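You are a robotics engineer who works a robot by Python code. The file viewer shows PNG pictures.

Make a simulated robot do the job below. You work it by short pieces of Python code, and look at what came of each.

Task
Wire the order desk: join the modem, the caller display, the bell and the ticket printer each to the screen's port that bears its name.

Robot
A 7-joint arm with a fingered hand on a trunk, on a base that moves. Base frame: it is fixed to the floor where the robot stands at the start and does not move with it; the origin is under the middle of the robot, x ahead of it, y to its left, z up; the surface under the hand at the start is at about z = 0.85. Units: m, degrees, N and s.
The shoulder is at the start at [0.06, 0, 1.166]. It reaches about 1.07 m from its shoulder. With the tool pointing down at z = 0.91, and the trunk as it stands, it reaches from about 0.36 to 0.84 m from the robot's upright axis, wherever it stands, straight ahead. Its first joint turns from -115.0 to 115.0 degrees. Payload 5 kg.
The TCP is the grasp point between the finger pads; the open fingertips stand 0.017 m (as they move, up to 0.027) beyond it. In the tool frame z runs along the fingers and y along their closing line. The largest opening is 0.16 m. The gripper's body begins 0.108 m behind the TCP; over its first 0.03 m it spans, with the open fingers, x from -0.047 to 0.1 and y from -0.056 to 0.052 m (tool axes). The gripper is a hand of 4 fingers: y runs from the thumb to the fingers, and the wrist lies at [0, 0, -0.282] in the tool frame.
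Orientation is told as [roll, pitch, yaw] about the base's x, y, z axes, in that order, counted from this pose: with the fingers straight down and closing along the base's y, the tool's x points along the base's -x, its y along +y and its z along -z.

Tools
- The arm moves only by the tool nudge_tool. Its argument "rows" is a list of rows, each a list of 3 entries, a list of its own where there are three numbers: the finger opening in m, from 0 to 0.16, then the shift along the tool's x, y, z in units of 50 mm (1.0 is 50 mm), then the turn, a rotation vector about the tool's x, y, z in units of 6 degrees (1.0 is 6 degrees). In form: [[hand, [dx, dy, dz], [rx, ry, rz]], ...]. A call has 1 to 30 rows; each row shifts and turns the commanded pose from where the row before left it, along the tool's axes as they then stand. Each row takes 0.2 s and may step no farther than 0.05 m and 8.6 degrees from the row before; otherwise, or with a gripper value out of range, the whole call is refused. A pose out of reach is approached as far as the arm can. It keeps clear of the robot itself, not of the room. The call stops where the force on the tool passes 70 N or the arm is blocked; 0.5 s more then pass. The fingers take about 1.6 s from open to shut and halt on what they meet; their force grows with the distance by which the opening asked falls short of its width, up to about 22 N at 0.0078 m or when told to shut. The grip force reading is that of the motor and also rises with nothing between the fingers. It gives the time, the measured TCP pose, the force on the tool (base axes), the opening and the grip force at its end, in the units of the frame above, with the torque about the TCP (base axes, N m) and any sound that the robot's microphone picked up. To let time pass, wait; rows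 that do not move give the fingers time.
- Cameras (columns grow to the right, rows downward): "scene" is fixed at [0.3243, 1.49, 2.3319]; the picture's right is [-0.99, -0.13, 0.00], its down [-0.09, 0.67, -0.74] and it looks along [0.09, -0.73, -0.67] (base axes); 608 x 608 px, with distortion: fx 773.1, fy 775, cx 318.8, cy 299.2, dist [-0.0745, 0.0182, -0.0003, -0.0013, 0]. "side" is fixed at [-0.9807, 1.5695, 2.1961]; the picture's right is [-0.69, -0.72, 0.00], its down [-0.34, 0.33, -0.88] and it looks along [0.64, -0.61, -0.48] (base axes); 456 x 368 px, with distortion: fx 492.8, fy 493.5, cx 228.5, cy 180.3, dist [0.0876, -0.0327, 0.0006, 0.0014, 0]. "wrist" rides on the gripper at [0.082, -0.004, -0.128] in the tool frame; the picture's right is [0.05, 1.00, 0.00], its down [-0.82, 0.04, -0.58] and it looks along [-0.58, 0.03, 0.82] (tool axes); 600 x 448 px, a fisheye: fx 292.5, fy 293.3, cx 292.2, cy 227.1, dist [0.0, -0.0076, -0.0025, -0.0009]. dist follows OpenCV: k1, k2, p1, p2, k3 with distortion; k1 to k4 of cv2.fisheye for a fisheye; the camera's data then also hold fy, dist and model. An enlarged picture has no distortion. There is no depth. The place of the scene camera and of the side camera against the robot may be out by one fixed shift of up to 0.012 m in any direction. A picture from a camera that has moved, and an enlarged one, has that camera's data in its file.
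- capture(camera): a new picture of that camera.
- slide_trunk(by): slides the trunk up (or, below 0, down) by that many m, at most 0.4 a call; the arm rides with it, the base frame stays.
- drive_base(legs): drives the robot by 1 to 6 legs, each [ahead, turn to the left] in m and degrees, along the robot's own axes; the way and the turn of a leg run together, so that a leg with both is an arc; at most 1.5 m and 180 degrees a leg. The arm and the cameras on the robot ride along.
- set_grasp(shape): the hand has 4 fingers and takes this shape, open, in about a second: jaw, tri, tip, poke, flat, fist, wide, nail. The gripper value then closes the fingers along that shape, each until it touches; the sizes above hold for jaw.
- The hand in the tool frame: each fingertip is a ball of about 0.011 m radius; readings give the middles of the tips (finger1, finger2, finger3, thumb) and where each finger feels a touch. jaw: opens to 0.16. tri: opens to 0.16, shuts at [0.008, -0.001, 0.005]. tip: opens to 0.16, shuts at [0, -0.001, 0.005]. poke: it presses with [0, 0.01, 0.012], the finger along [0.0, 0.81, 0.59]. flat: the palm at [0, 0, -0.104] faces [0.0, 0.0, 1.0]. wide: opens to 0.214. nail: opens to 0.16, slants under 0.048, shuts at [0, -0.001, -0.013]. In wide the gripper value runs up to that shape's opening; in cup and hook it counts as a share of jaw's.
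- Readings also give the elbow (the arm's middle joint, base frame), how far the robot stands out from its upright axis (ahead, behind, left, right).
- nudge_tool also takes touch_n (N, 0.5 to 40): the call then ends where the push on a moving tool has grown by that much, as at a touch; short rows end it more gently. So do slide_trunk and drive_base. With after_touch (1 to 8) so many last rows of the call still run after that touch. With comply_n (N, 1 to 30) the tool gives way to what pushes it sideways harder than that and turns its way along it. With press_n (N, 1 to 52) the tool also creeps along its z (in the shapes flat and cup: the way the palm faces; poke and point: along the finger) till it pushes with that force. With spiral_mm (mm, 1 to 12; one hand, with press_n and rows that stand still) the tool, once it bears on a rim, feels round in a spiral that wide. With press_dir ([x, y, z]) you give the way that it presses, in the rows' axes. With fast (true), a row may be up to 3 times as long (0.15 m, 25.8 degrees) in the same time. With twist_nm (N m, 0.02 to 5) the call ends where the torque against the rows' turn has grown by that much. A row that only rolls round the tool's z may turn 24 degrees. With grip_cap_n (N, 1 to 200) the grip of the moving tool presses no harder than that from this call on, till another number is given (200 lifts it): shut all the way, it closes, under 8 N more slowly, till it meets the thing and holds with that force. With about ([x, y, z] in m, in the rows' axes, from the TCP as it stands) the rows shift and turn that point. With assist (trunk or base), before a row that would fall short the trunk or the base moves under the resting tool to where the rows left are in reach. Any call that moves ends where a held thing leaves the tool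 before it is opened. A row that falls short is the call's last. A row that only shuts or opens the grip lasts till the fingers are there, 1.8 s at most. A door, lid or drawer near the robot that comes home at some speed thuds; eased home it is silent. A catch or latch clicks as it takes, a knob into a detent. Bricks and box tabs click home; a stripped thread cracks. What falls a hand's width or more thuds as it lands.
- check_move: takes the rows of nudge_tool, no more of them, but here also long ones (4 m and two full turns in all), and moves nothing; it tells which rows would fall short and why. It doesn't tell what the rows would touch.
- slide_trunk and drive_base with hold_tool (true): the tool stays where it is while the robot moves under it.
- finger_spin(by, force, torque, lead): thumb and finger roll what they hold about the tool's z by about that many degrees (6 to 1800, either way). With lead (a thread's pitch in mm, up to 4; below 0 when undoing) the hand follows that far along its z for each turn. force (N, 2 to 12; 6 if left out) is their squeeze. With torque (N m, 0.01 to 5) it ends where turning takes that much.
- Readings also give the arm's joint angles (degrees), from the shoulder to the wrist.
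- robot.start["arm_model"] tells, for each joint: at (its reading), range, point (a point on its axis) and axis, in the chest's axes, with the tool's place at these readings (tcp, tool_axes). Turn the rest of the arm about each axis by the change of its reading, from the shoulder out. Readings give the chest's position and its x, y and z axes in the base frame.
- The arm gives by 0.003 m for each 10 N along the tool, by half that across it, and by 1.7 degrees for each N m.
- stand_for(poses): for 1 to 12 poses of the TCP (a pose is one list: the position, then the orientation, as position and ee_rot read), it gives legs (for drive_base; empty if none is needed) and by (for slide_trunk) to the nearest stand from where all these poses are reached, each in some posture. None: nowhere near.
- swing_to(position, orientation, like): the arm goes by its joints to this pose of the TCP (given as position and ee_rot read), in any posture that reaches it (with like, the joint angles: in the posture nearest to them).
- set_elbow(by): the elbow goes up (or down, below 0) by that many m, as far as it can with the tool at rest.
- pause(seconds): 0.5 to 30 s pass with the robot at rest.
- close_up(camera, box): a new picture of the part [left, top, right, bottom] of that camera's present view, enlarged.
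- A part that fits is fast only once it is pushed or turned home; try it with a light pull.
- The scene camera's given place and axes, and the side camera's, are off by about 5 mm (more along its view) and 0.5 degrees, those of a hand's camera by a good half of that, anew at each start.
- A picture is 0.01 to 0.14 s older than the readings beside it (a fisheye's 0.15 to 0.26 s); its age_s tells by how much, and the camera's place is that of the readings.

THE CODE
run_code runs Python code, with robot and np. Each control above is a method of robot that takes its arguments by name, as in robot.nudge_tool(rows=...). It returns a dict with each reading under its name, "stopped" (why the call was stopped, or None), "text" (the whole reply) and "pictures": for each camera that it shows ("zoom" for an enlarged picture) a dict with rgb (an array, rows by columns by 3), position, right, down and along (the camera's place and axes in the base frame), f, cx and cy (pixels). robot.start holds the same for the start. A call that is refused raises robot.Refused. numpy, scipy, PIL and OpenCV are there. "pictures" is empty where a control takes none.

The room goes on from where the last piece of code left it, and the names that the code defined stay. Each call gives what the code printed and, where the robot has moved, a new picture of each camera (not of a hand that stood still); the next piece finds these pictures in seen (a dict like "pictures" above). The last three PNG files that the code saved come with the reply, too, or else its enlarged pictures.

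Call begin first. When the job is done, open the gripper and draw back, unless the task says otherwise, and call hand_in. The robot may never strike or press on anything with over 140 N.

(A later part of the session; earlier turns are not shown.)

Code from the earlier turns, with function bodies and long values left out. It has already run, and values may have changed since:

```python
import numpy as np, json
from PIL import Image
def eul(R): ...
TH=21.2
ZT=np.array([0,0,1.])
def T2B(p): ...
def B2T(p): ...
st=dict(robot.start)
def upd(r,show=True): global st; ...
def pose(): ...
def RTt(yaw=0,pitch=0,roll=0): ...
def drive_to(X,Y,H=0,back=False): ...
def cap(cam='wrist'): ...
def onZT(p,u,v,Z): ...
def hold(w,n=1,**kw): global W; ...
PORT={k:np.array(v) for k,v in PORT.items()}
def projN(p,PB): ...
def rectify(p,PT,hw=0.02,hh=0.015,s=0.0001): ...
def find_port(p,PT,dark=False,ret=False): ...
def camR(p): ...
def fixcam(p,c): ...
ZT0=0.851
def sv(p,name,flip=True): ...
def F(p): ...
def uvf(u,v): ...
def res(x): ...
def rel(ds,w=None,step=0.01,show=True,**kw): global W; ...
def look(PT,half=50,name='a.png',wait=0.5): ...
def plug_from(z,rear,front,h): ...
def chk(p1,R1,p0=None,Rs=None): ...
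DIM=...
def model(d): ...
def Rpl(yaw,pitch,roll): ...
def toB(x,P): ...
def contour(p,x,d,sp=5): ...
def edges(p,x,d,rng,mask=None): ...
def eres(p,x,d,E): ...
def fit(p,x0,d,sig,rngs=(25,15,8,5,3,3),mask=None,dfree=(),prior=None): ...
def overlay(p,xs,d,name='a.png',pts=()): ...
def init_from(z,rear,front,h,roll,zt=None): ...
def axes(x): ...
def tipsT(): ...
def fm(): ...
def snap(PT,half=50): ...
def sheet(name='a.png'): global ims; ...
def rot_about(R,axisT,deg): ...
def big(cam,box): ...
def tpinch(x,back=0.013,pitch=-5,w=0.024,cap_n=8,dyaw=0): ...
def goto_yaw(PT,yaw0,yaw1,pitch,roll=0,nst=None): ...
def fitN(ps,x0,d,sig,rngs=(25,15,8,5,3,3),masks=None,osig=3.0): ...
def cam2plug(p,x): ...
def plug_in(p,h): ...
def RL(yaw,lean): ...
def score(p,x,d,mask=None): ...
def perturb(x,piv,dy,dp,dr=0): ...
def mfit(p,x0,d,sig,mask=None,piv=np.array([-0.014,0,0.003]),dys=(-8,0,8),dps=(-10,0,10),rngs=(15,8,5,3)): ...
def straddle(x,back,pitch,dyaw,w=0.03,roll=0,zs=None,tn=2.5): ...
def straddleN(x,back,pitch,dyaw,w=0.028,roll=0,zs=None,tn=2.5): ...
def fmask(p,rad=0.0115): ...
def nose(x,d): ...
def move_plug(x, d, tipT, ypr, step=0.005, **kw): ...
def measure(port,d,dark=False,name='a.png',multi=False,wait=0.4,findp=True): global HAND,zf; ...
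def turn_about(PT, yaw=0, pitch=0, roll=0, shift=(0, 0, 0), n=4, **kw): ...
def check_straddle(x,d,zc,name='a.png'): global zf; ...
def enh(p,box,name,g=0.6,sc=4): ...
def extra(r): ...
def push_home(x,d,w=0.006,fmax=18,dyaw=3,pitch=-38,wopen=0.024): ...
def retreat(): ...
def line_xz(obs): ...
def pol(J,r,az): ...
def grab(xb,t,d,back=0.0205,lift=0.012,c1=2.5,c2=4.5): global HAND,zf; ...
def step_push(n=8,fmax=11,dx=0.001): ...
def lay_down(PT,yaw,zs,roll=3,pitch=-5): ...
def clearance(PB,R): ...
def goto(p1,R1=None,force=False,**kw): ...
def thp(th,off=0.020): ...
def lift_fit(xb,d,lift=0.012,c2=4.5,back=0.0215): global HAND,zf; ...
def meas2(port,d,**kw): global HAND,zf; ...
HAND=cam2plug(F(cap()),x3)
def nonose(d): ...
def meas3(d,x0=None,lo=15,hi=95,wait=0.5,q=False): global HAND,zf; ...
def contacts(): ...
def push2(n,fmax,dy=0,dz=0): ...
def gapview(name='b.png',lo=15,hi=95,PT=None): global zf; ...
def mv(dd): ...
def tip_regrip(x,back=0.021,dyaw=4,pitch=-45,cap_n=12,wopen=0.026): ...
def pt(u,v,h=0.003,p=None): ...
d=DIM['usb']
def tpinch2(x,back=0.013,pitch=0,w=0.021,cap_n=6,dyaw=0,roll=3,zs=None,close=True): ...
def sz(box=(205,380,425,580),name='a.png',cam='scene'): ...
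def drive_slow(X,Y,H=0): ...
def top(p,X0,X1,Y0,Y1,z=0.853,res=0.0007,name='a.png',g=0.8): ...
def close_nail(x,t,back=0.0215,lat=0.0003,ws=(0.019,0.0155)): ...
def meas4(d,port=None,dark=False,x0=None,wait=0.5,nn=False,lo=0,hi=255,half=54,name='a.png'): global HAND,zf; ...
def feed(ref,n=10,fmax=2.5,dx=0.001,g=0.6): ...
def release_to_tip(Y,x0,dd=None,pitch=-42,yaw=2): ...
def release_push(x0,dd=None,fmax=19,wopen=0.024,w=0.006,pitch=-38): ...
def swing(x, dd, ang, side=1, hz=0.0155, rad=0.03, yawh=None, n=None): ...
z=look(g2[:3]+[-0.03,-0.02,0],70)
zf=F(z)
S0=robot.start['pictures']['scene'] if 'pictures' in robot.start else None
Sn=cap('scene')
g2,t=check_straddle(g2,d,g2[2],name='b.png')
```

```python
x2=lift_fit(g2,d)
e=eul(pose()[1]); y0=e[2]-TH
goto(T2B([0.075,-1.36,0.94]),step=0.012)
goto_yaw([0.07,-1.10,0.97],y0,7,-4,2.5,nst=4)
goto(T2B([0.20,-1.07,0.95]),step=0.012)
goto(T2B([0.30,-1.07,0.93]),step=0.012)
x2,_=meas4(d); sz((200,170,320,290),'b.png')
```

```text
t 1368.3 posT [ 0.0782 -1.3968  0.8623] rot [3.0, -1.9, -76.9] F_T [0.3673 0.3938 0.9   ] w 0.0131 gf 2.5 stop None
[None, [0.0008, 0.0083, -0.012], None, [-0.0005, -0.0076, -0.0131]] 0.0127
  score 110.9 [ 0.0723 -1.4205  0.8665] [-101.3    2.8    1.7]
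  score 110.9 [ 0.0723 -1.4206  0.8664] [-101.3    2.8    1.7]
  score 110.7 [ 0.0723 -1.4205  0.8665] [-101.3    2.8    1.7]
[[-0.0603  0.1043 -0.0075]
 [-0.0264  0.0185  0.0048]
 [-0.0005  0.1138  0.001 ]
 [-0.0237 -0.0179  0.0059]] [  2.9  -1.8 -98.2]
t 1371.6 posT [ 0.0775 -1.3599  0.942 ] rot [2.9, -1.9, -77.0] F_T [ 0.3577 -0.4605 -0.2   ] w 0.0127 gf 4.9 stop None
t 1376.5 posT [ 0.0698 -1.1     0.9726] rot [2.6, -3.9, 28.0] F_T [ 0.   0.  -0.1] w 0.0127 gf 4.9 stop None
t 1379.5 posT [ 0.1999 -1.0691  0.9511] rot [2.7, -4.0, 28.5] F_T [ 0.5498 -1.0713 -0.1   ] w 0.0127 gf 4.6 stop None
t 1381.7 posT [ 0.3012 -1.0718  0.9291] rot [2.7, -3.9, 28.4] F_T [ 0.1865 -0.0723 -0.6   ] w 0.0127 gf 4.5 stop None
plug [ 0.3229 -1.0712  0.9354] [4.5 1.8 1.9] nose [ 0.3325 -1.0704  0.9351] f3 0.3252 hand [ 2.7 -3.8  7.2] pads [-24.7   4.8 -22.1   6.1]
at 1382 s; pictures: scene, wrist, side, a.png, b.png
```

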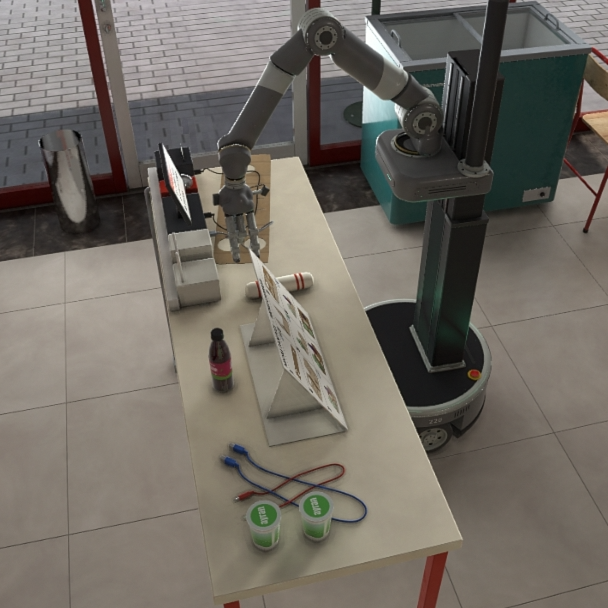

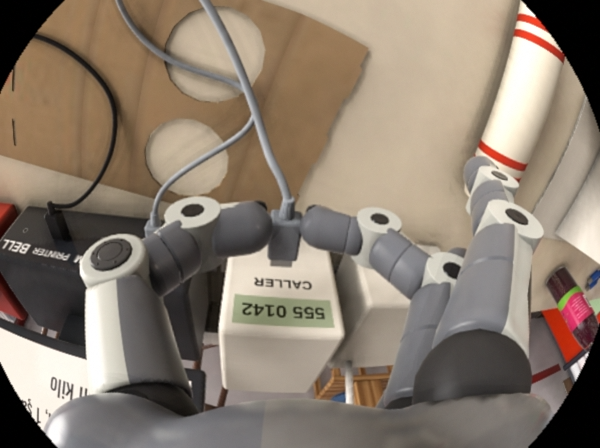

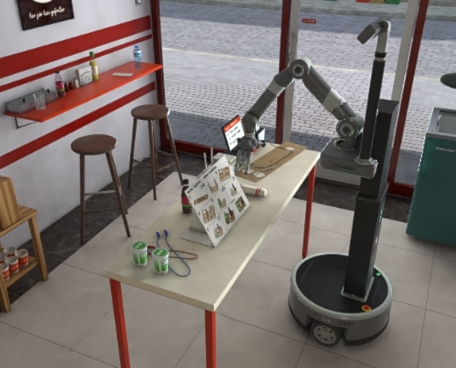

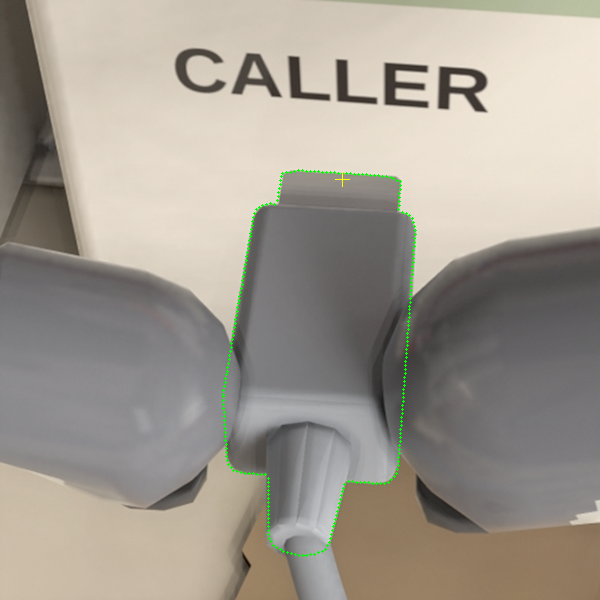

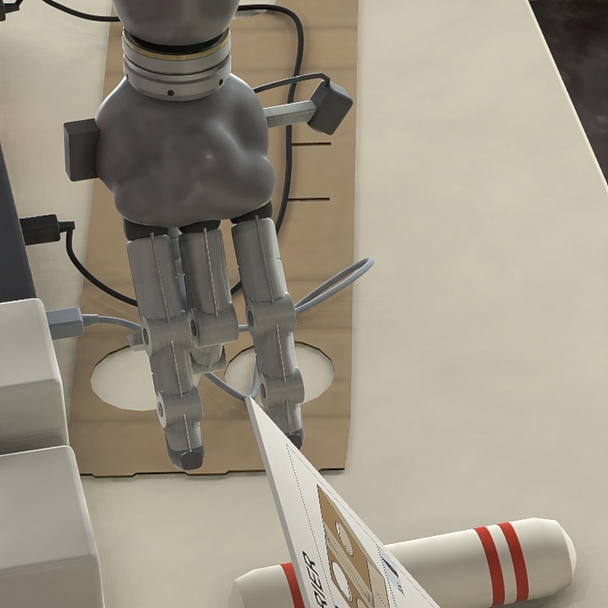

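```python
r=move_plug(x2,d,[0.362,-1.0615,0.90],(4,0,0),step=0.008)
upd(robot.pause(seconds=0.5),False); x2=plug_in(F(cap()),HAND)
r=move_plug(x2,d,[0.367,-1.0612,0.8905],(4,0,0),step=0.004)
x2,P=meas4(d,'C',dark=True)
```

```text
t 1383.9 posT [ 0.3309 -1.062   0.8922] rot [0.9, -5.6, 28.0] F_T [ 0.569   0.6374 -0.1   ] w 0.0127 gf 4.3 stop None
t 1385.3 posT [ 0.3352 -1.0646  0.8826] rot [0.3, -5.7, 28.0] F_T [-0.1656 -0.1503  0.5   ] w 0.0127 gf 4.3 stop None
port [ 0.3775 -1.0625  0.8893] [ 59. 134.] 88.9
plug [ 0.3571 -1.0641  0.89  ] [ 4.1 -0.2 -0.5] nose [ 0.3667 -1.0634  0.89  ] f3 0.3603 hand [ 0.3 -5.7  6.8] pads [-24.8   4.5 -22.5   5.7]
at 1386 s; pictures: scene, wrist, side, a.png
```

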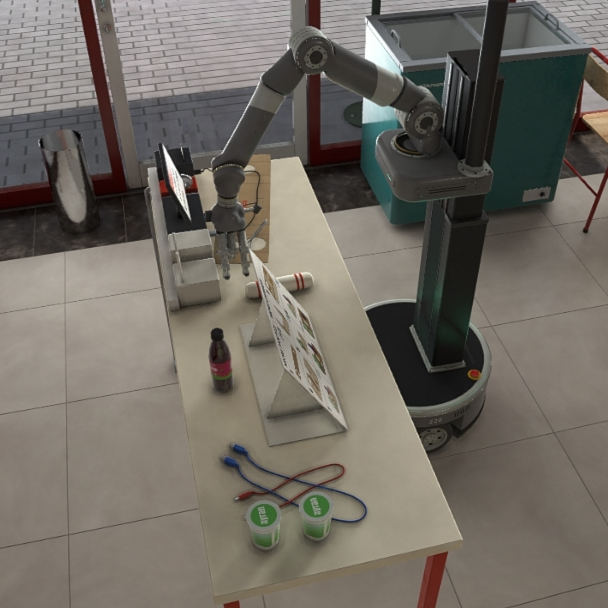

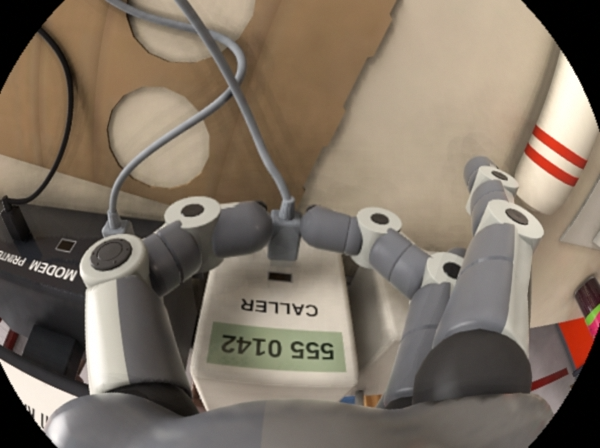

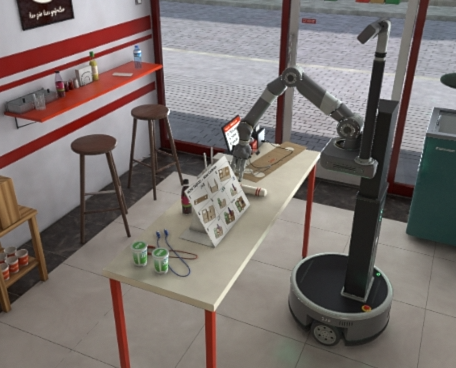

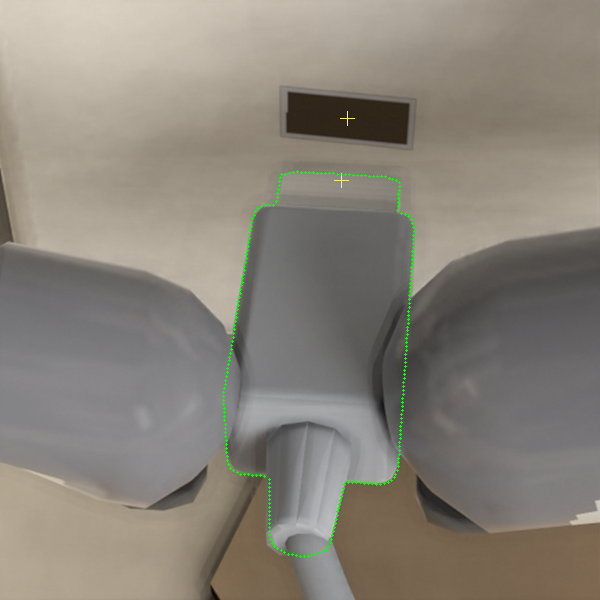

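```python
P=np.array([0.3765,-1.0625,0.890]); PORT['C']=P
ref=B2T(st['position'])[1:]+(P-nose(x2,d))[1:]
feed(ref,4,2.5,dx=0.0015)
x2,_=meas4(d,name='b.png')
ref=B2T(st['position'])[1:]+(P-nose(x2,d))[1:]
feed(ref,10,2.5)
x2,_=meas4(d,nn=True)
```

```text
[ 0.3345 -1.0646  0.8828] [-0.2  0.2 -0.1] w 0.0127   []
   [ 0.338  -1.0612  0.8814] [0.4 0.2 0.2] w 0.0127   []
   [ 0.3391 -1.0642  0.8836] [ 0.2  0.7 -0.3] w 0.0127   []
   [ 0.3401 -1.064   0.8824] [ 0.6  0.8 -1.5] w 0.0127   []
plug [ 0.3628 -1.0619  0.8908] [ 3.4 -2.  -0.2] nose [ 0.3724 -1.0613  0.8912] f3 0.3655 hand [ 0.3 -5.7  6.8] pads [-25.5   4.  -22.7   5.3]
   [ 0.3398 -1.0631  0.8812] [-0.   0.2 -0.5] w 0.0127   []
   [ 0.3441 -1.0645  0.8829] [-0.5 -0.4 -0.4] w 0.0127   []
   [ 0.3438 -1.0646  0.8806] [ 0.2  1.3 -0.6] w 0.0127   []
   [ 0.3436 -1.0646  0.8819] [-0.2 -0.5  1.2] w 0.0127   []
   [ 0.3459 -1.0657  0.8816] [ 0.   0.1 -0.7] w 0.0127   []
   [ 0.3464 -1.0658  0.8816] [-1.2  1.1  0.6] w 0.0126   []
   [ 0.3457 -1.0662  0.8815] [-3.3 -0.2  0.2] w 0.0126   []
plug [ 0.3678 -1.0647  0.8891] [ 2.8 -2.5 -1.2] nose [ 0.3774 -1.0642  0.8896] f3 0.3712 hand [ 0.3 -5.8  6.8] pads [-24.9   5.3 -21.7   6. ]
at 1398 s; pictures: scene, wrist, side, b.png, a.png
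```

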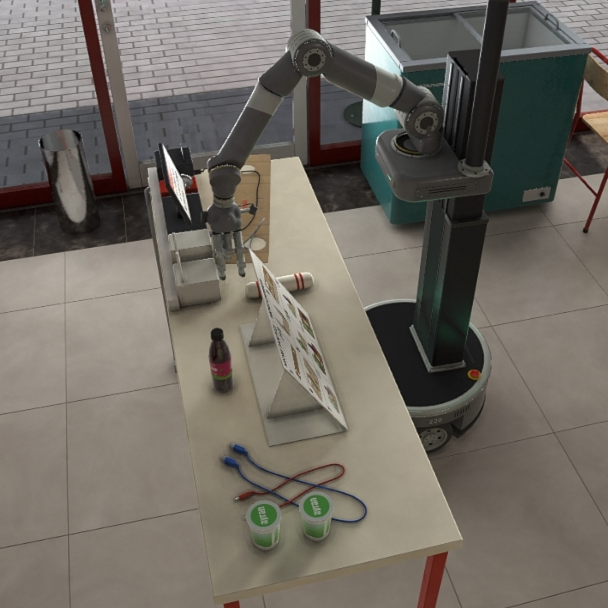

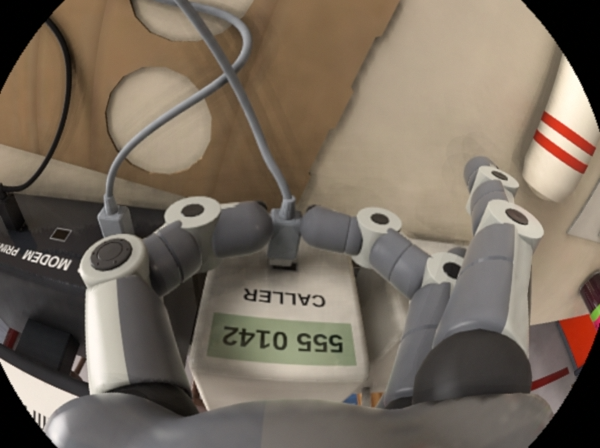

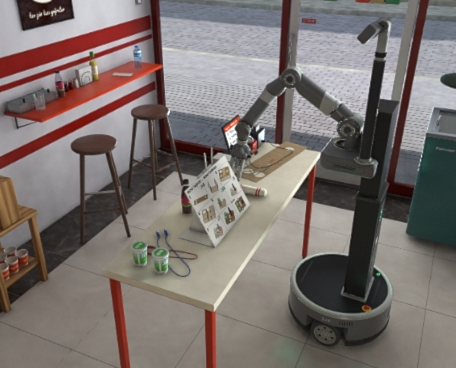

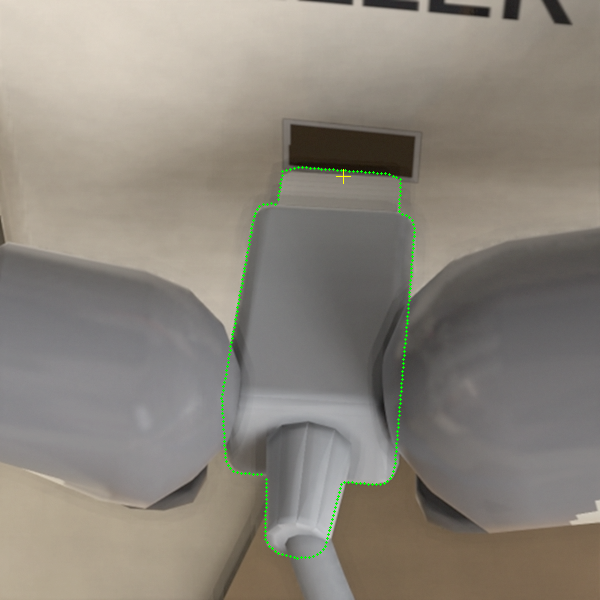

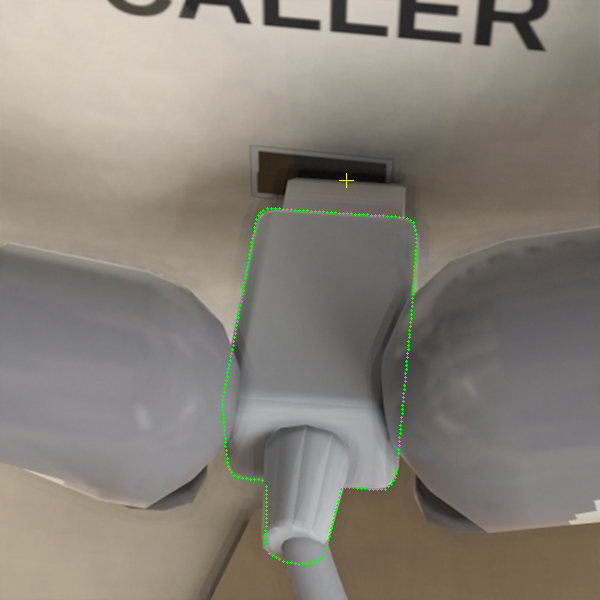

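```python
rel([[-0.003,0,0],[0,0.0023,0.0013]],show=False)
x2,_=meas4(d,name='b.png')
r=rel([0.006,0,0],step=0.0007,touch_n=2.5)
x2,_=meas4(d,nn=True)
```

```text
plug [ 0.3664 -1.0616  0.8903] [ 3.3 -0.6 -0.9] nose [ 0.3759 -1.061   0.8904] f3 0.37 hand [ 0.3 -5.7  6.8] pads [-24.7   4.5 -21.8   5.5]
t 1401.2 posT [ 0.3472 -1.0622  0.8824] rot [0.3, -5.8, 28.0] F_T [ 0.1712 -0.3882 -0.1   ] w 0.0126 gf 4.1 stop stopped in row 8: the force on the tool changed by as much as was asked; the commanded pose now lies on the row's line, as far along as the tool got
plug [ 0.3714 -1.0608  0.8897] [ 3.3 -1.9 -0.9] nose [ 0.381  -1.0603  0.89  ] f3 0.3725 hand [ 0.3 -5.7  6.8] pads [-27.    5.2 -24.1   6.2]
at 1402 s; pictures: scene, wrist, side, b.png, a.png
```

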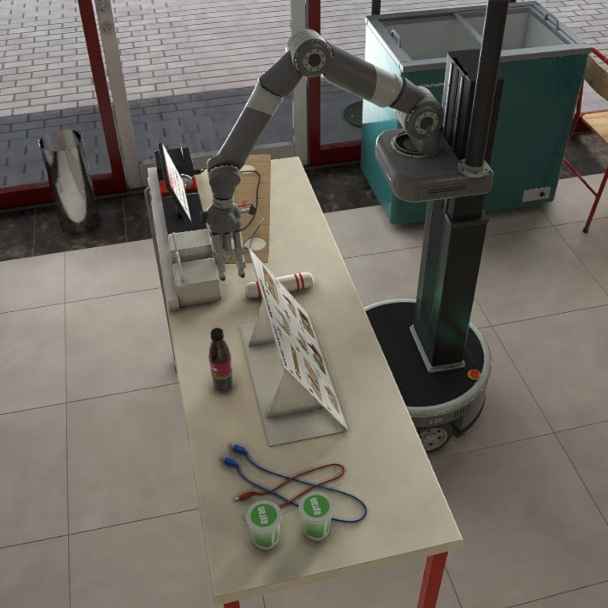

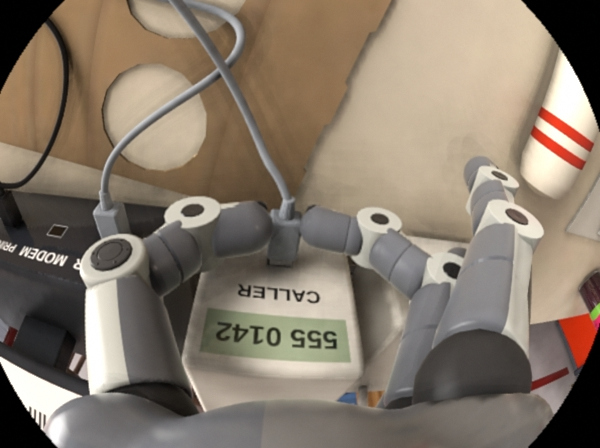

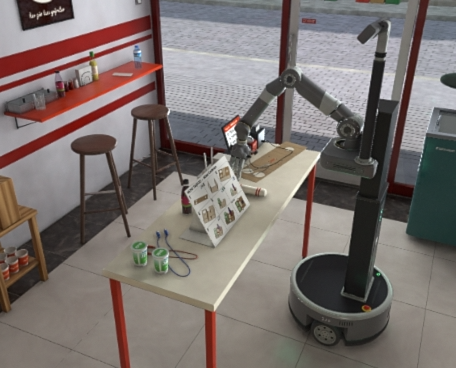

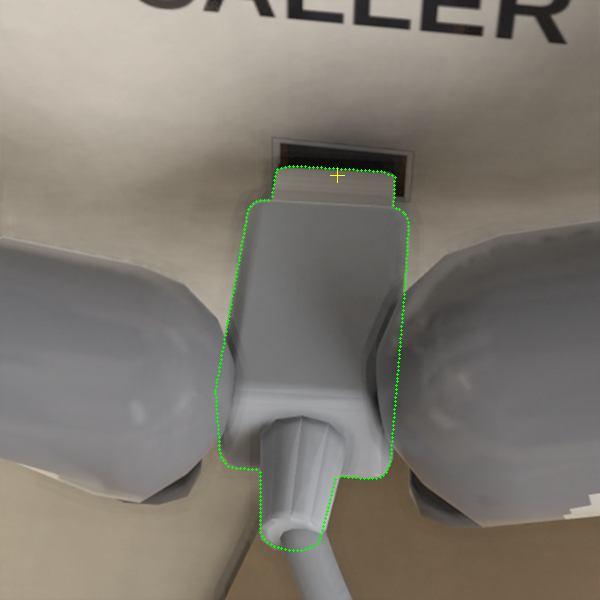

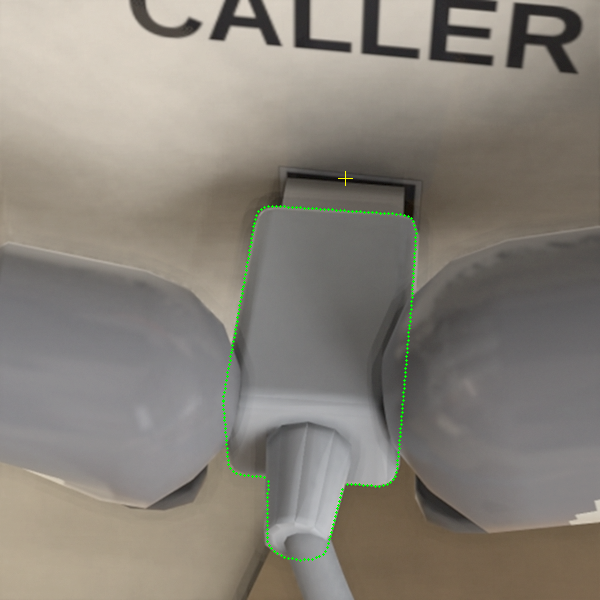

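```python
hold(0.0,2,grip_cap_n=1.0)
tp=tipsT(); r=turn_about(tp[1],yaw=4,shift=(0,0.001,0.0005),n=4); fm()
hold(0.0,2,grip_cap_n=9)
for dd in ([0.001,0,0],[0.001,0,0],[0.001,0,0.0007],[0.001,0.0007,0],[0.0007,-0.0007,0.0005],[0.0007,0,-0.001],[0.0007,0.0007,0],[0.0007,-0.0005,0.0007]):
    f=mv(dd)
    if f[0]<-10.5 or st['touch'][2] is not None: break
x2,_=meas4(d,nn=True,x0=[0.372,-1.0612,0.890,2,-1,0])
```

```text
t 1403.7 posT [ 0.3472 -1.0601  0.8814] rot [0.3, -5.9, 32.2] F_T [-1.6652 -2.3574  0.4   ] w 0.0126 gf 1.5 stop None
   F [-1.2 -1.6  0.1] touch [None, [0.0015, 0.0086, -0.0124], None, [-0.0022, -0.0077, -0.013]] w 0.0126 f2 [ 0.3426 -1.043   0.8932]
   [ 0.3497 -1.0623  0.8834] [-2.6 -1.2 -0.7] w 0.012 [ 0.3454 -1.0545  0.895 ] [ 0.3535 -1.0708  0.8946]  []
   [ 0.3502 -1.0622  0.8832] [-5.  -1.9  0.6] w 0.012 [ 0.3466 -1.0548  0.8962] [ 0.3538 -1.0708  0.8941]  []
   [ 0.3493 -1.0625  0.884 ] [-5.2 -2.4  0.3] w 0.012 [ 0.3456 -1.0545  0.8961] [ 0.3519 -1.0717  0.8937]  []
   [ 0.3489 -1.0623  0.884 ] [-6.8 -1.3  0.3] w 0.012 [ 0.3443 -1.0542  0.8971] [ 0.3522 -1.0712  0.8947]  []
   [ 0.3507 -1.0618  0.8837] [-7.  -2.1 -0.6] w 0.012 [ 0.3462 -1.0544  0.8966] [ 0.3538 -1.0709  0.8947]  []
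   [ 0.3506 -1.0613  0.8821] [-7.3 -2.   0.7] w 0.012 [ 0.3465 -1.0537  0.8939] [ 0.3546 -1.07    0.893 ]  []
   [ 0.351  -1.0618  0.8825] [-8.9 -2.2  1.3] w 0.012 [ 0.3472 -1.0535  0.8952] [ 0.355  -1.071   0.8926]  []
   [ 0.351  -1.0618  0.8825] [-9.1 -3.   0.9] w 0.012 [ 0.3476 -1.055   0.894 ] [ 0.3545 -1.07    0.8929]  []
plug [ 0.3722 -1.0615  0.8902] [ 3.4  0.9 -0.7] nose [ 0.3818 -1.0609  0.89  ] f3 0.3735 hand [ 0.3 -5.8 10.8] pads [-23.8   6.  -19.8   8. ]
at 1413 s; pictures: scene, wrist, side, a.png
```

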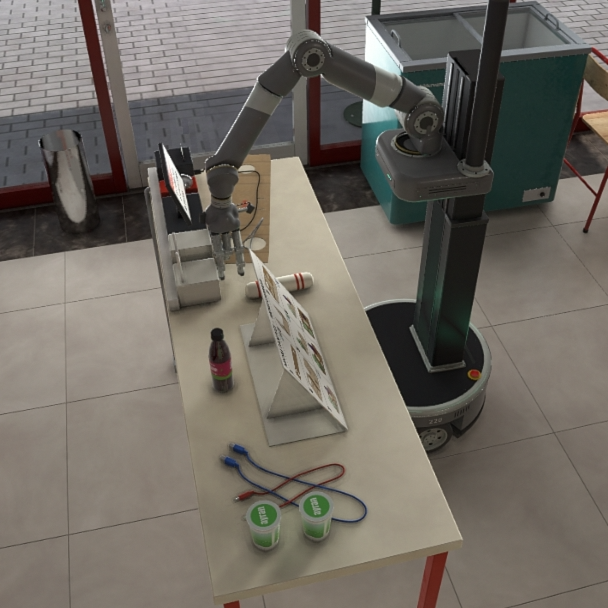

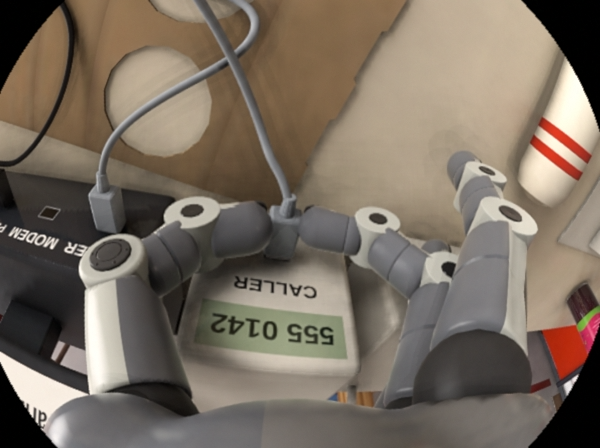

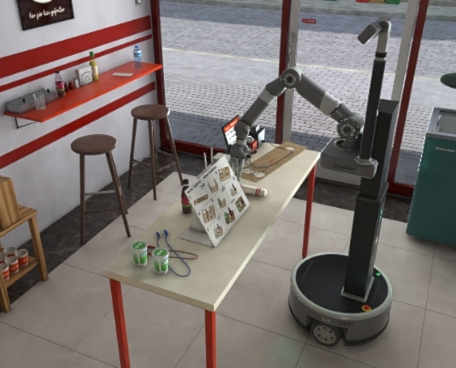

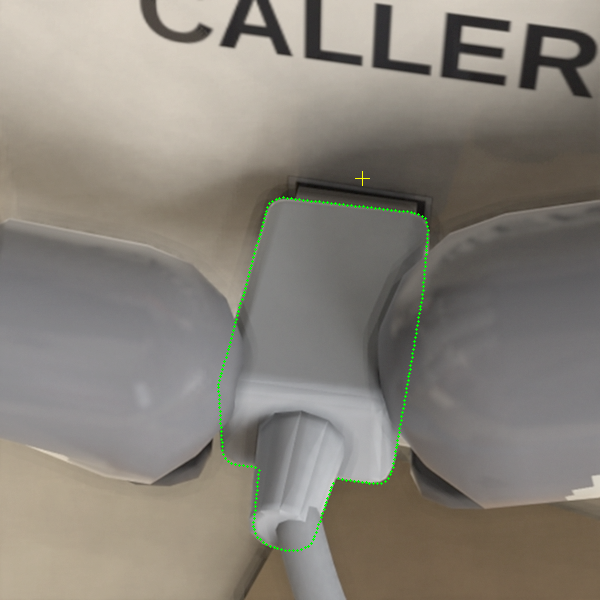

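```python
mv([0.0005,0.001,0]); hold(0.0,2,grip_cap_n=5); mv([-0.0015,0,-0.0005]); hold(0.0,2,grip_cap_n=2); mv([-0.0015,-0.0005,0])
x3=release_to_tip(-1.0615,[0.3722,-1.0613,0.890,0,-2,0],pitch=-40)
```

```text
[ 0.3525 -1.062   0.8848] [-9.3 -4.8  1.6] w 0.0121 [ 0.3486 -1.0543  0.8968] [ 0.3576 -1.0702  0.8952]  []
   [ 0.3538 -1.0597  0.884 ] [-5.3 -3.7  1.6] w 0.0122 [ 0.3499 -1.0525  0.896 ] [ 0.357  -1.0682  0.8947]  []
   [ 0.3531 -1.0619  0.884 ] [-1.7 -1.4  0.9] w 0.0129 [ 0.3473 -1.054   0.8955] [ 0.3551 -1.0714  0.8962]  []
   F [ 1.  -0.5  0.5] touch None w 0.0153 f2 [ 0.3496 -1.0417  0.8935]
t 1423.6 posT [ 0.3113 -1.0601  0.9594] rot [0.1, -40.1, 22.8] F_T [-0.2853  0.647  -0.2   ] w 0.0263 gf 0.2 stop None
t 1428.8 posT [ 0.3436 -1.0623  0.9148] rot [0.0, -40.2, 23.0] F_T [-0.6526  0.2531  0.5   ] w 0.0285 gf 0.1 stop None
plug [ 0.3707 -1.0614  0.8912] [-0.4  0.1 -2. ] nose [ 0.3803 -1.0615  0.8911] f3 0.3619 hand [  0.1 -40.2   1.8] pads [-24.8  20.4 -23.4  19.7]
at 1429 s; pictures: scene, wrist, side, a.png
```

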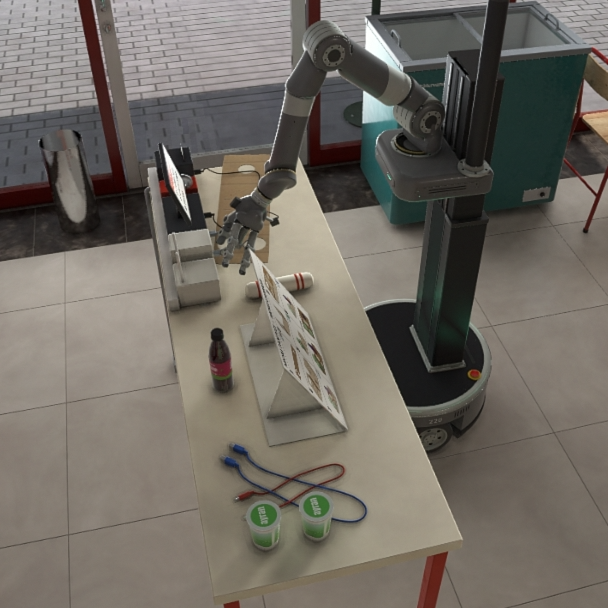

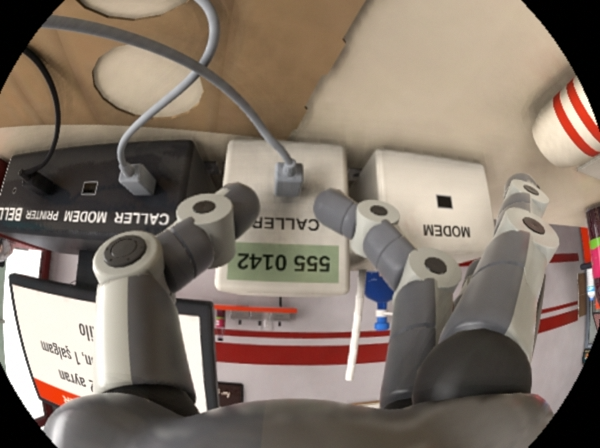

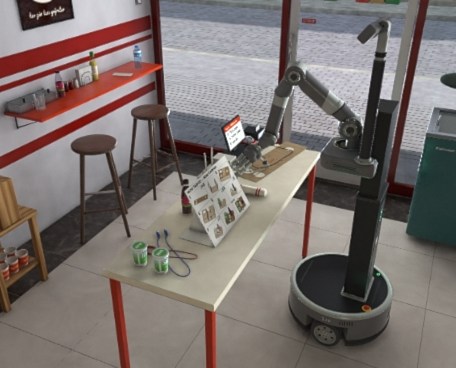

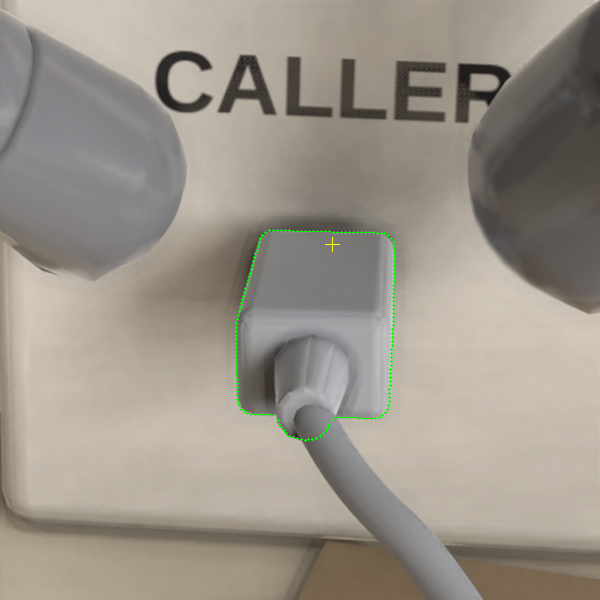

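```python
x4=x3.copy(); x4[3:]=0; x4[2]=0.8905
def push_home2(x,d,w=0.006,fmax=18,dyaw=3,pitch=-38,wopen=0.024,roll=0,nmax=24):
    ax=Rpl(*x[3:])[:,0]; pc=x[:3]-ax*(d['L']+0.0125)
    Rg=RTt(dyaw,pitch,roll); tc=T2B(pc)-Rg@np.array([0,-0.0005,0.005])
    goto(tc+ZT*0.02,Rg,w=wopen,step=0.01,show=False); hold(wopen,1)
    r=goto(tc,Rg,step=0.004,touch_n=3); print(r.get('touch'))
    hold(w,2,grip_cap_n=200); print(st['width'],st.get('touch'))
    r=rel([0.012,0,0],step=0.001,touch_n=2.5); print(r.get('touch'),extra(r))
    for i in range(nmax):
        f=mv([0.001,0,0])
        if f[0]<-fmax: break
push_home2(x4,d,dyaw=5)
rel([-0.012,0,0],step=0.002); fm(); hold(0.026,2); rel([-0.008,0,0.045],step=0.01)
goto(T2B([0.325,-1.0615,0.96]),RTt(8,-5),w=0.06,step=0.02)
x3,_=meas4(d,nn=True,x0=[0.376,-1.0615,0.891,0,0,0])
```

```text
t 1432.4 posT [ 0.3271 -1.0631  0.8942] rot [0.3, -37.7, 26.0] F_T [-0.0418  0.4453 -0.2   ] w 0.0237 gf 0.0 stop None
None
0.007 None
t 1435.7 posT [ 0.332  -1.0624  0.895 ] rot [0.3, -37.8, 26.1] F_T [-2.7704  0.3238 -0.3   ] w 0.0028 gf 0.9 stop stopped in row 8: the force on the tool changed by as much as was asked; the commanded pose now lies on the row's line, as far along as the tool got
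[None, [0.0004, 0.0034, 0.007], None, [-0.0043, -0.0062, 0.0083]] []
   [ 0.3323 -1.0624  0.8949] [-3.2  0.3  0.6] w 0.0028 [ 0.3358 -1.0585  0.8888] [ 0.3419 -1.0673  0.8908]  []
   [ 0.3328 -1.0625  0.8955] [-3.9 -0.1 -0.3] w 0.0028 [ 0.3369 -1.0584  0.8905] [ 0.3443 -1.0698  0.8913]  []
   [ 0.3342 -1.0617  0.8955] [-4.9 -1.   0. ] w 0.0032 [ 0.3393 -1.058   0.8902] [ 0.3451 -1.0695  0.8921]  []
   [ 0.3346 -1.0621  0.8953] [-5.3 -0.9  0. ] w 0.0032 [ 0.3413 -1.0578  0.8902] [ 0.3462 -1.0686  0.8918]  []
   [ 0.3347 -1.0617  0.8951] [-7.2 -1.1  1. ] w 0.0032 [ 0.3407 -1.0576  0.89  ] [ 0.3459 -1.0682  0.891 ]  []
   [ 0.3358 -1.0628  0.8945] [-8.7 -2.1  0. ] w 0.0031 [ 0.3435 -1.0565  0.8899] [ 0.3472 -1.0702  0.8916]  []
   [ 0.3364 -1.0624  0.8941] [-10.8  -3.5  -0.7] w 0.0031 [ 0.3447 -1.0573  0.8893] [ 0.3473 -1.0699  0.8908]  []
   [ 0.3364 -1.0624  0.8941] [-11.2  -1.8  -0.1] w 0.0031 [ 0.3445 -1.0563  0.8894] [ 0.3475 -1.069   0.8915]  []
   [ 0.3358 -1.0633  0.8932] [-12.   -2.7  -0.5] w 0.0032 [ 0.3439 -1.0563  0.8885] [ 0.3466 -1.0704  0.8891]  []
   [ 0.3384 -1.0619  0.8951] [-10.   -1.8   0. ] w 0.0032 [ 0.3469 -1.0557  0.8904] [ 0.3486 -1.0684  0.8918]  ['heard: snap']
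   [ 0.3402 -1.0625  0.8955] [-10.4  -2.7   0.5] w 0.0033 [ 0.3475 -1.0573  0.8904] [ 0.3504 -1.0703  0.8924]  []
   [ 0.3398 -1.0627  0.8933] [-10.9  -1.7   0.4] w 0.0033 [ 0.3481 -1.0558  0.8885] [ 0.3511 -1.0698  0.8901]  []
   [ 0.3399 -1.0626  0.8929] [-10.6  -1.1   0.4] w 0.0036 [ 0.3481 -1.0562  0.8876] [ 0.351  -1.0698  0.8895]  []
   [ 0.3402 -1.0627  0.8942] [-13.1  -2.    1.1] w 0.0037 [ 0.348  -1.0564  0.8893] [ 0.3514 -1.0702  0.8908]  []
   [ 0.3405 -1.0629  0.894 ] [-14.2  -2.4   1.1] w 0.0036 [ 0.3485 -1.0553  0.8889] [ 0.3519 -1.0698  0.8907]  []
   [ 0.3417 -1.0625  0.8951] [-17.1  -1.4   0. ] w 0.0037 [ 0.3493 -1.0544  0.8907] [ 0.3522 -1.0692  0.8909]  []
   [ 0.3417 -1.0625  0.8951] [-17.3  -1.7   1. ] w 0.0037 [ 0.3496 -1.055   0.8902] [ 0.353  -1.0692  0.8916]  []
   [ 0.3421 -1.0625  0.895 ] [-19.9  -2.7  -0.2] w 0.004 [ 0.3511 -1.0537  0.8901] [ 0.3533 -1.068   0.8919]  []
t 1454.3 posT [ 0.3389 -1.062   0.8947] rot [0.4, -38.3, 26.1] F_T [-2.0438 -1.6742  0.3   ] w 0.003 gf 0.6 stop None
   F [-2.2 -1.3  0.2] touch [None, [-0.0007, 0.003, 0.0065], None, [-0.0067, -0.01, 0.01]] w 0.003 f2 [ 0.3412 -1.0486  0.89  ]
t 1457.8 posT [ 0.3315 -1.0608  0.9388] rot [0.4, -38.2, 26.2] F_T [0.7555 0.565  0.7   ] w 0.0249 gf 0.0 stop None
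t 1459.4 posT [ 0.3249 -1.0614  0.9608] rot [0.0, -4.9, 29.3] F_T [0.1656 0.1503 0.7   ] w 0.0582 gf 0.0 stop None
plug [ 0.3765 -1.0615  0.8913] [ 1.2  4.7 -1.7] nose [ 0.386  -1.0613  0.8905] f3 0.3455 hand [ 0.  -4.9  8.1] pads [-60.3  59.1 -50.4  58.8]
at 1460 s; pictures: scene, wrist, side, a.png
```

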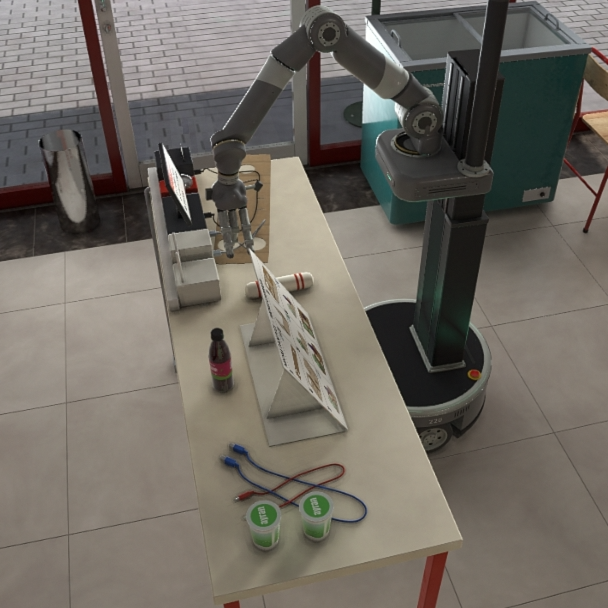

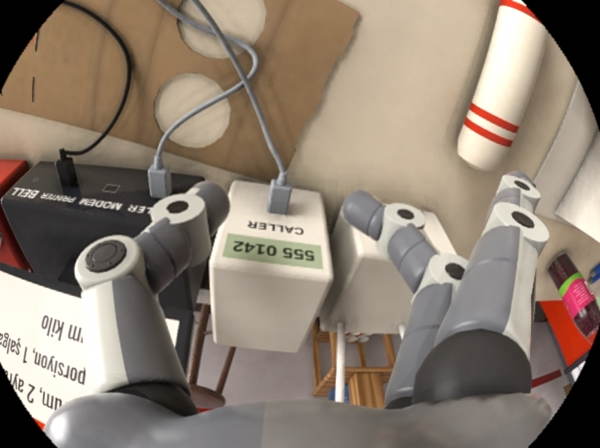

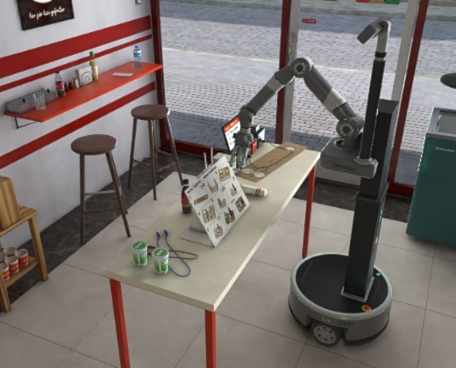

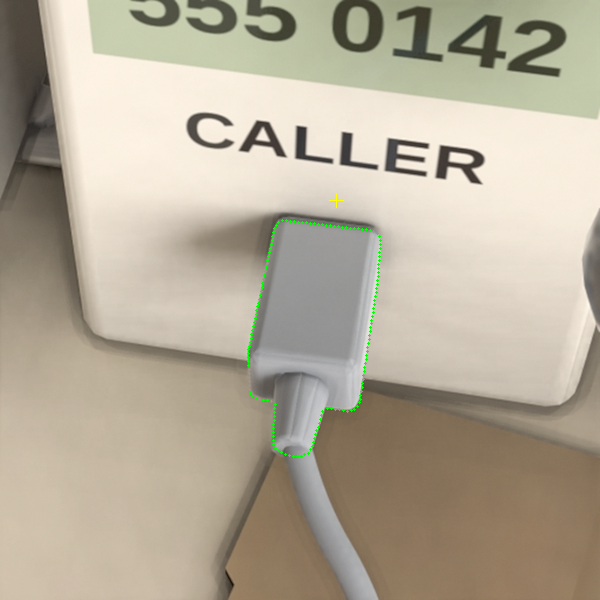

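```python
goto(T2B([0.22,-1.08,1.10]),RTt(0,-5),step=0.04)
r=upd(robot.slide_trunk(by=0.1))
goto(T2B([0.12,-1.10,1.30]),RTt(0,-5),step=0.04)
r=drive_to(-0.315,-0.30,0)
goto(T2B([0.30,-0.24,1.28]),RTt(-20,0),w=0.05,step=0.04)
r=upd(robot.slide_trunk(by=-0.12))
goto(T2B([0.42,-0.29,1.10]),RTt(-40,0),w=0.05,step=0.03)
goto(T2B([0.435,-0.32,0.94]),RTt(-40,0),w=0.05,step=0.02)
z=look([0.425,-0.345,0.858],70)
```

```text
t 1461.4 posT [ 0.2186 -1.0814  1.1016] rot [0.0, -4.9, 21.0] F_T [ 0.5594 -0.217  -0.6   ] w 0.0582 gf 0.1 stop None
t 1463.2 posT [ 0.2195 -1.0809  1.1995] rot [0.1, -4.7, 21.1] F_T [-0.0723 -0.1865 -0.4   ] w 0.0582 gf 0.1 stop None
t 1464.4 posT [ 0.1174 -1.0988  1.3001] rot [-0.1, -5.6, 21.1] F_T [-0.1446 -0.3729 -0.3   ] w 0.0582 gf 0.0 stop None
[[0, 91.22134507117107], [0.8072301935885601, 0], [0, -90.02134507117104]]
t 1476.4 posT [ 0.1215 -0.2754  1.2997] rot [0.1, -5.2, 23.2] F_T [-0.7346 -0.7877  1.    ] w 0.0582 gf 0.0 stop None
base (np.float64(-0.31094874388619154), np.float64(-0.2986658645972111), 0.8000000000000007)
t 1478.5 posT [ 0.3018 -0.2391  1.2784] rot [-0.1, -0.1, 1.5] F_T [ 0.1141 -0.2588  0.5   ] w 0.0485 gf 0.1 stop None
t 1480.5 posT [ 0.302  -0.2396  1.1602] rot [-0.1, -0.1, 1.5] F_T [-0.0723 -0.1865  0.1   ] w 0.0485 gf 0.1 stop None
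t 1482.0 posT [ 0.4187 -0.289   1.1004] rot [0.0, -0.2, -19.1] F_T [-0.2379 -0.3368  0.4   ] w 0.0483 gf 0.0 stop None
t 1484.9 posT [ 0.4344 -0.3232  0.9384] rot [-0.1, -0.1, -19.1] F_T [-1.0352 -0.4566  0.2   ] w 0.0483 gf 0.1 stop None
at 1485 s; pictures: scene, wrist, side, a.png
```

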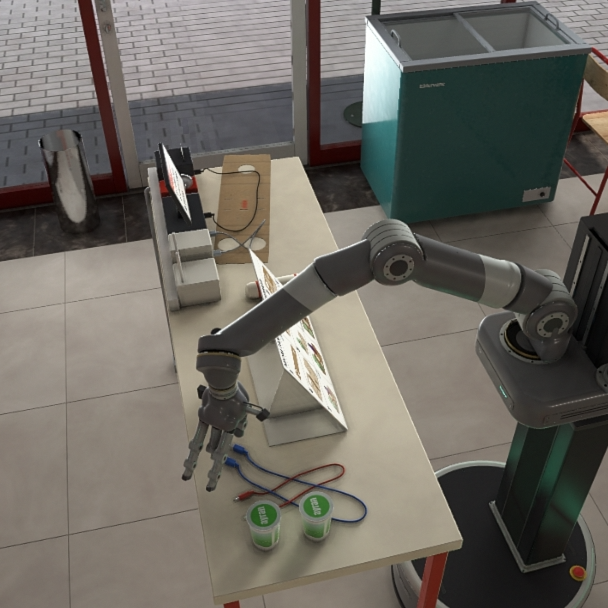

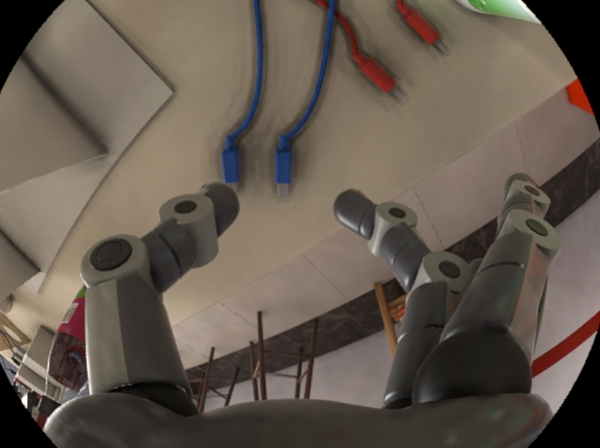

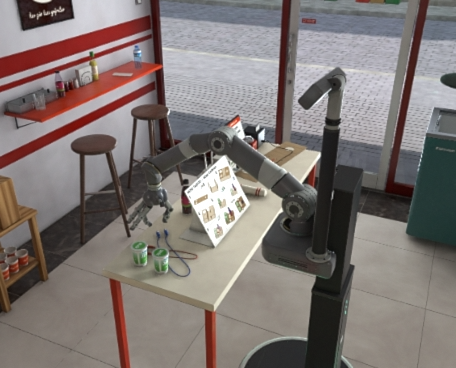

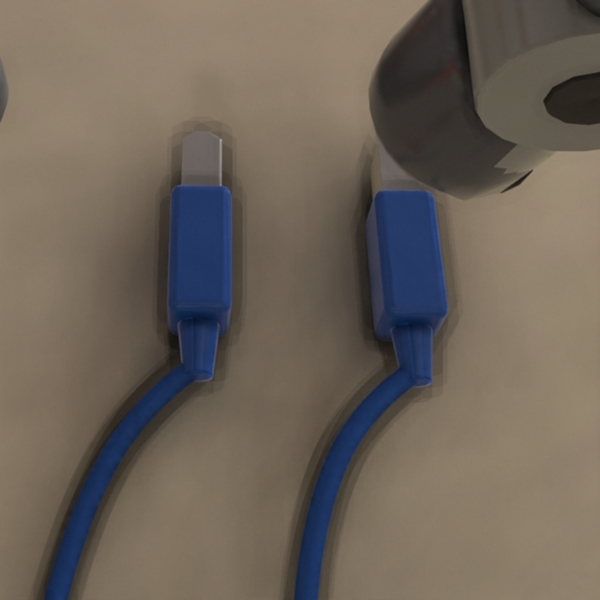

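```python
zf=F(z); DIM['rj']=dict(L=0.0255,W=0.0153,H=0.0118,Lt=0.013,tw=0.0117,th=0.008,ch=0.0022,cw=0.0014,r=0.0015,Lr=0.010,r0=0.0040,r1=0.0029); dj=DIM['rj']
b1=init_from(zf,(199,310),(202,187),0.0153,90); print(b1)
b1,dj2=fit(zf,b1,dj,[.01,.01,.0003,10,1,2],dfree=('L','H','Lt','th')); overlay(zf,[b1],dj2,'a.png')
a,n=axes(b1); pc=b1[:3]-a*0.013
goto(T2B([pc[0],pc[1],0.895]),RTt(b1[3],0,0),w=0.05,step=0.01)
zA=look(pc,45,'b.png')
goto(T2B([pc[0]+0.012,pc[1]+0.01,0.905]),RTt(b1[3]-50,-8,0),w=0.07,step=0.01)
zB=look(pc,45,'c.png')
```

```text
[  0.4493  -0.34     0.8587 -39.5468   0.      90.    ]
fit [ 0.4502 -0.3405  0.8587] [-39.2  -0.1  89.6] n 111 med 0.04 {'L': np.float64(0.0257), 'H': np.float64(0.012), 'Lt': np.float64(0.0131), 'th': np.float64(0.008)}
t 1487.0 posT [ 0.441  -0.3304  0.8965] rot [0.2, 0.3, -17.6] F_T [ 0.3407  1.155  -0.6   ] w 0.0483 gf 0.1 stop None
t 1489.3 posT [ 0.451  -0.3224  0.905 ] rot [0.0, -7.9, -68.3] F_T [-0.6735  0.4758  0.8   ] w 0.0686 gf 0.1 stop None
at 1490 s; pictures: scene, wrist, side, a.png, b.png, c.png
```

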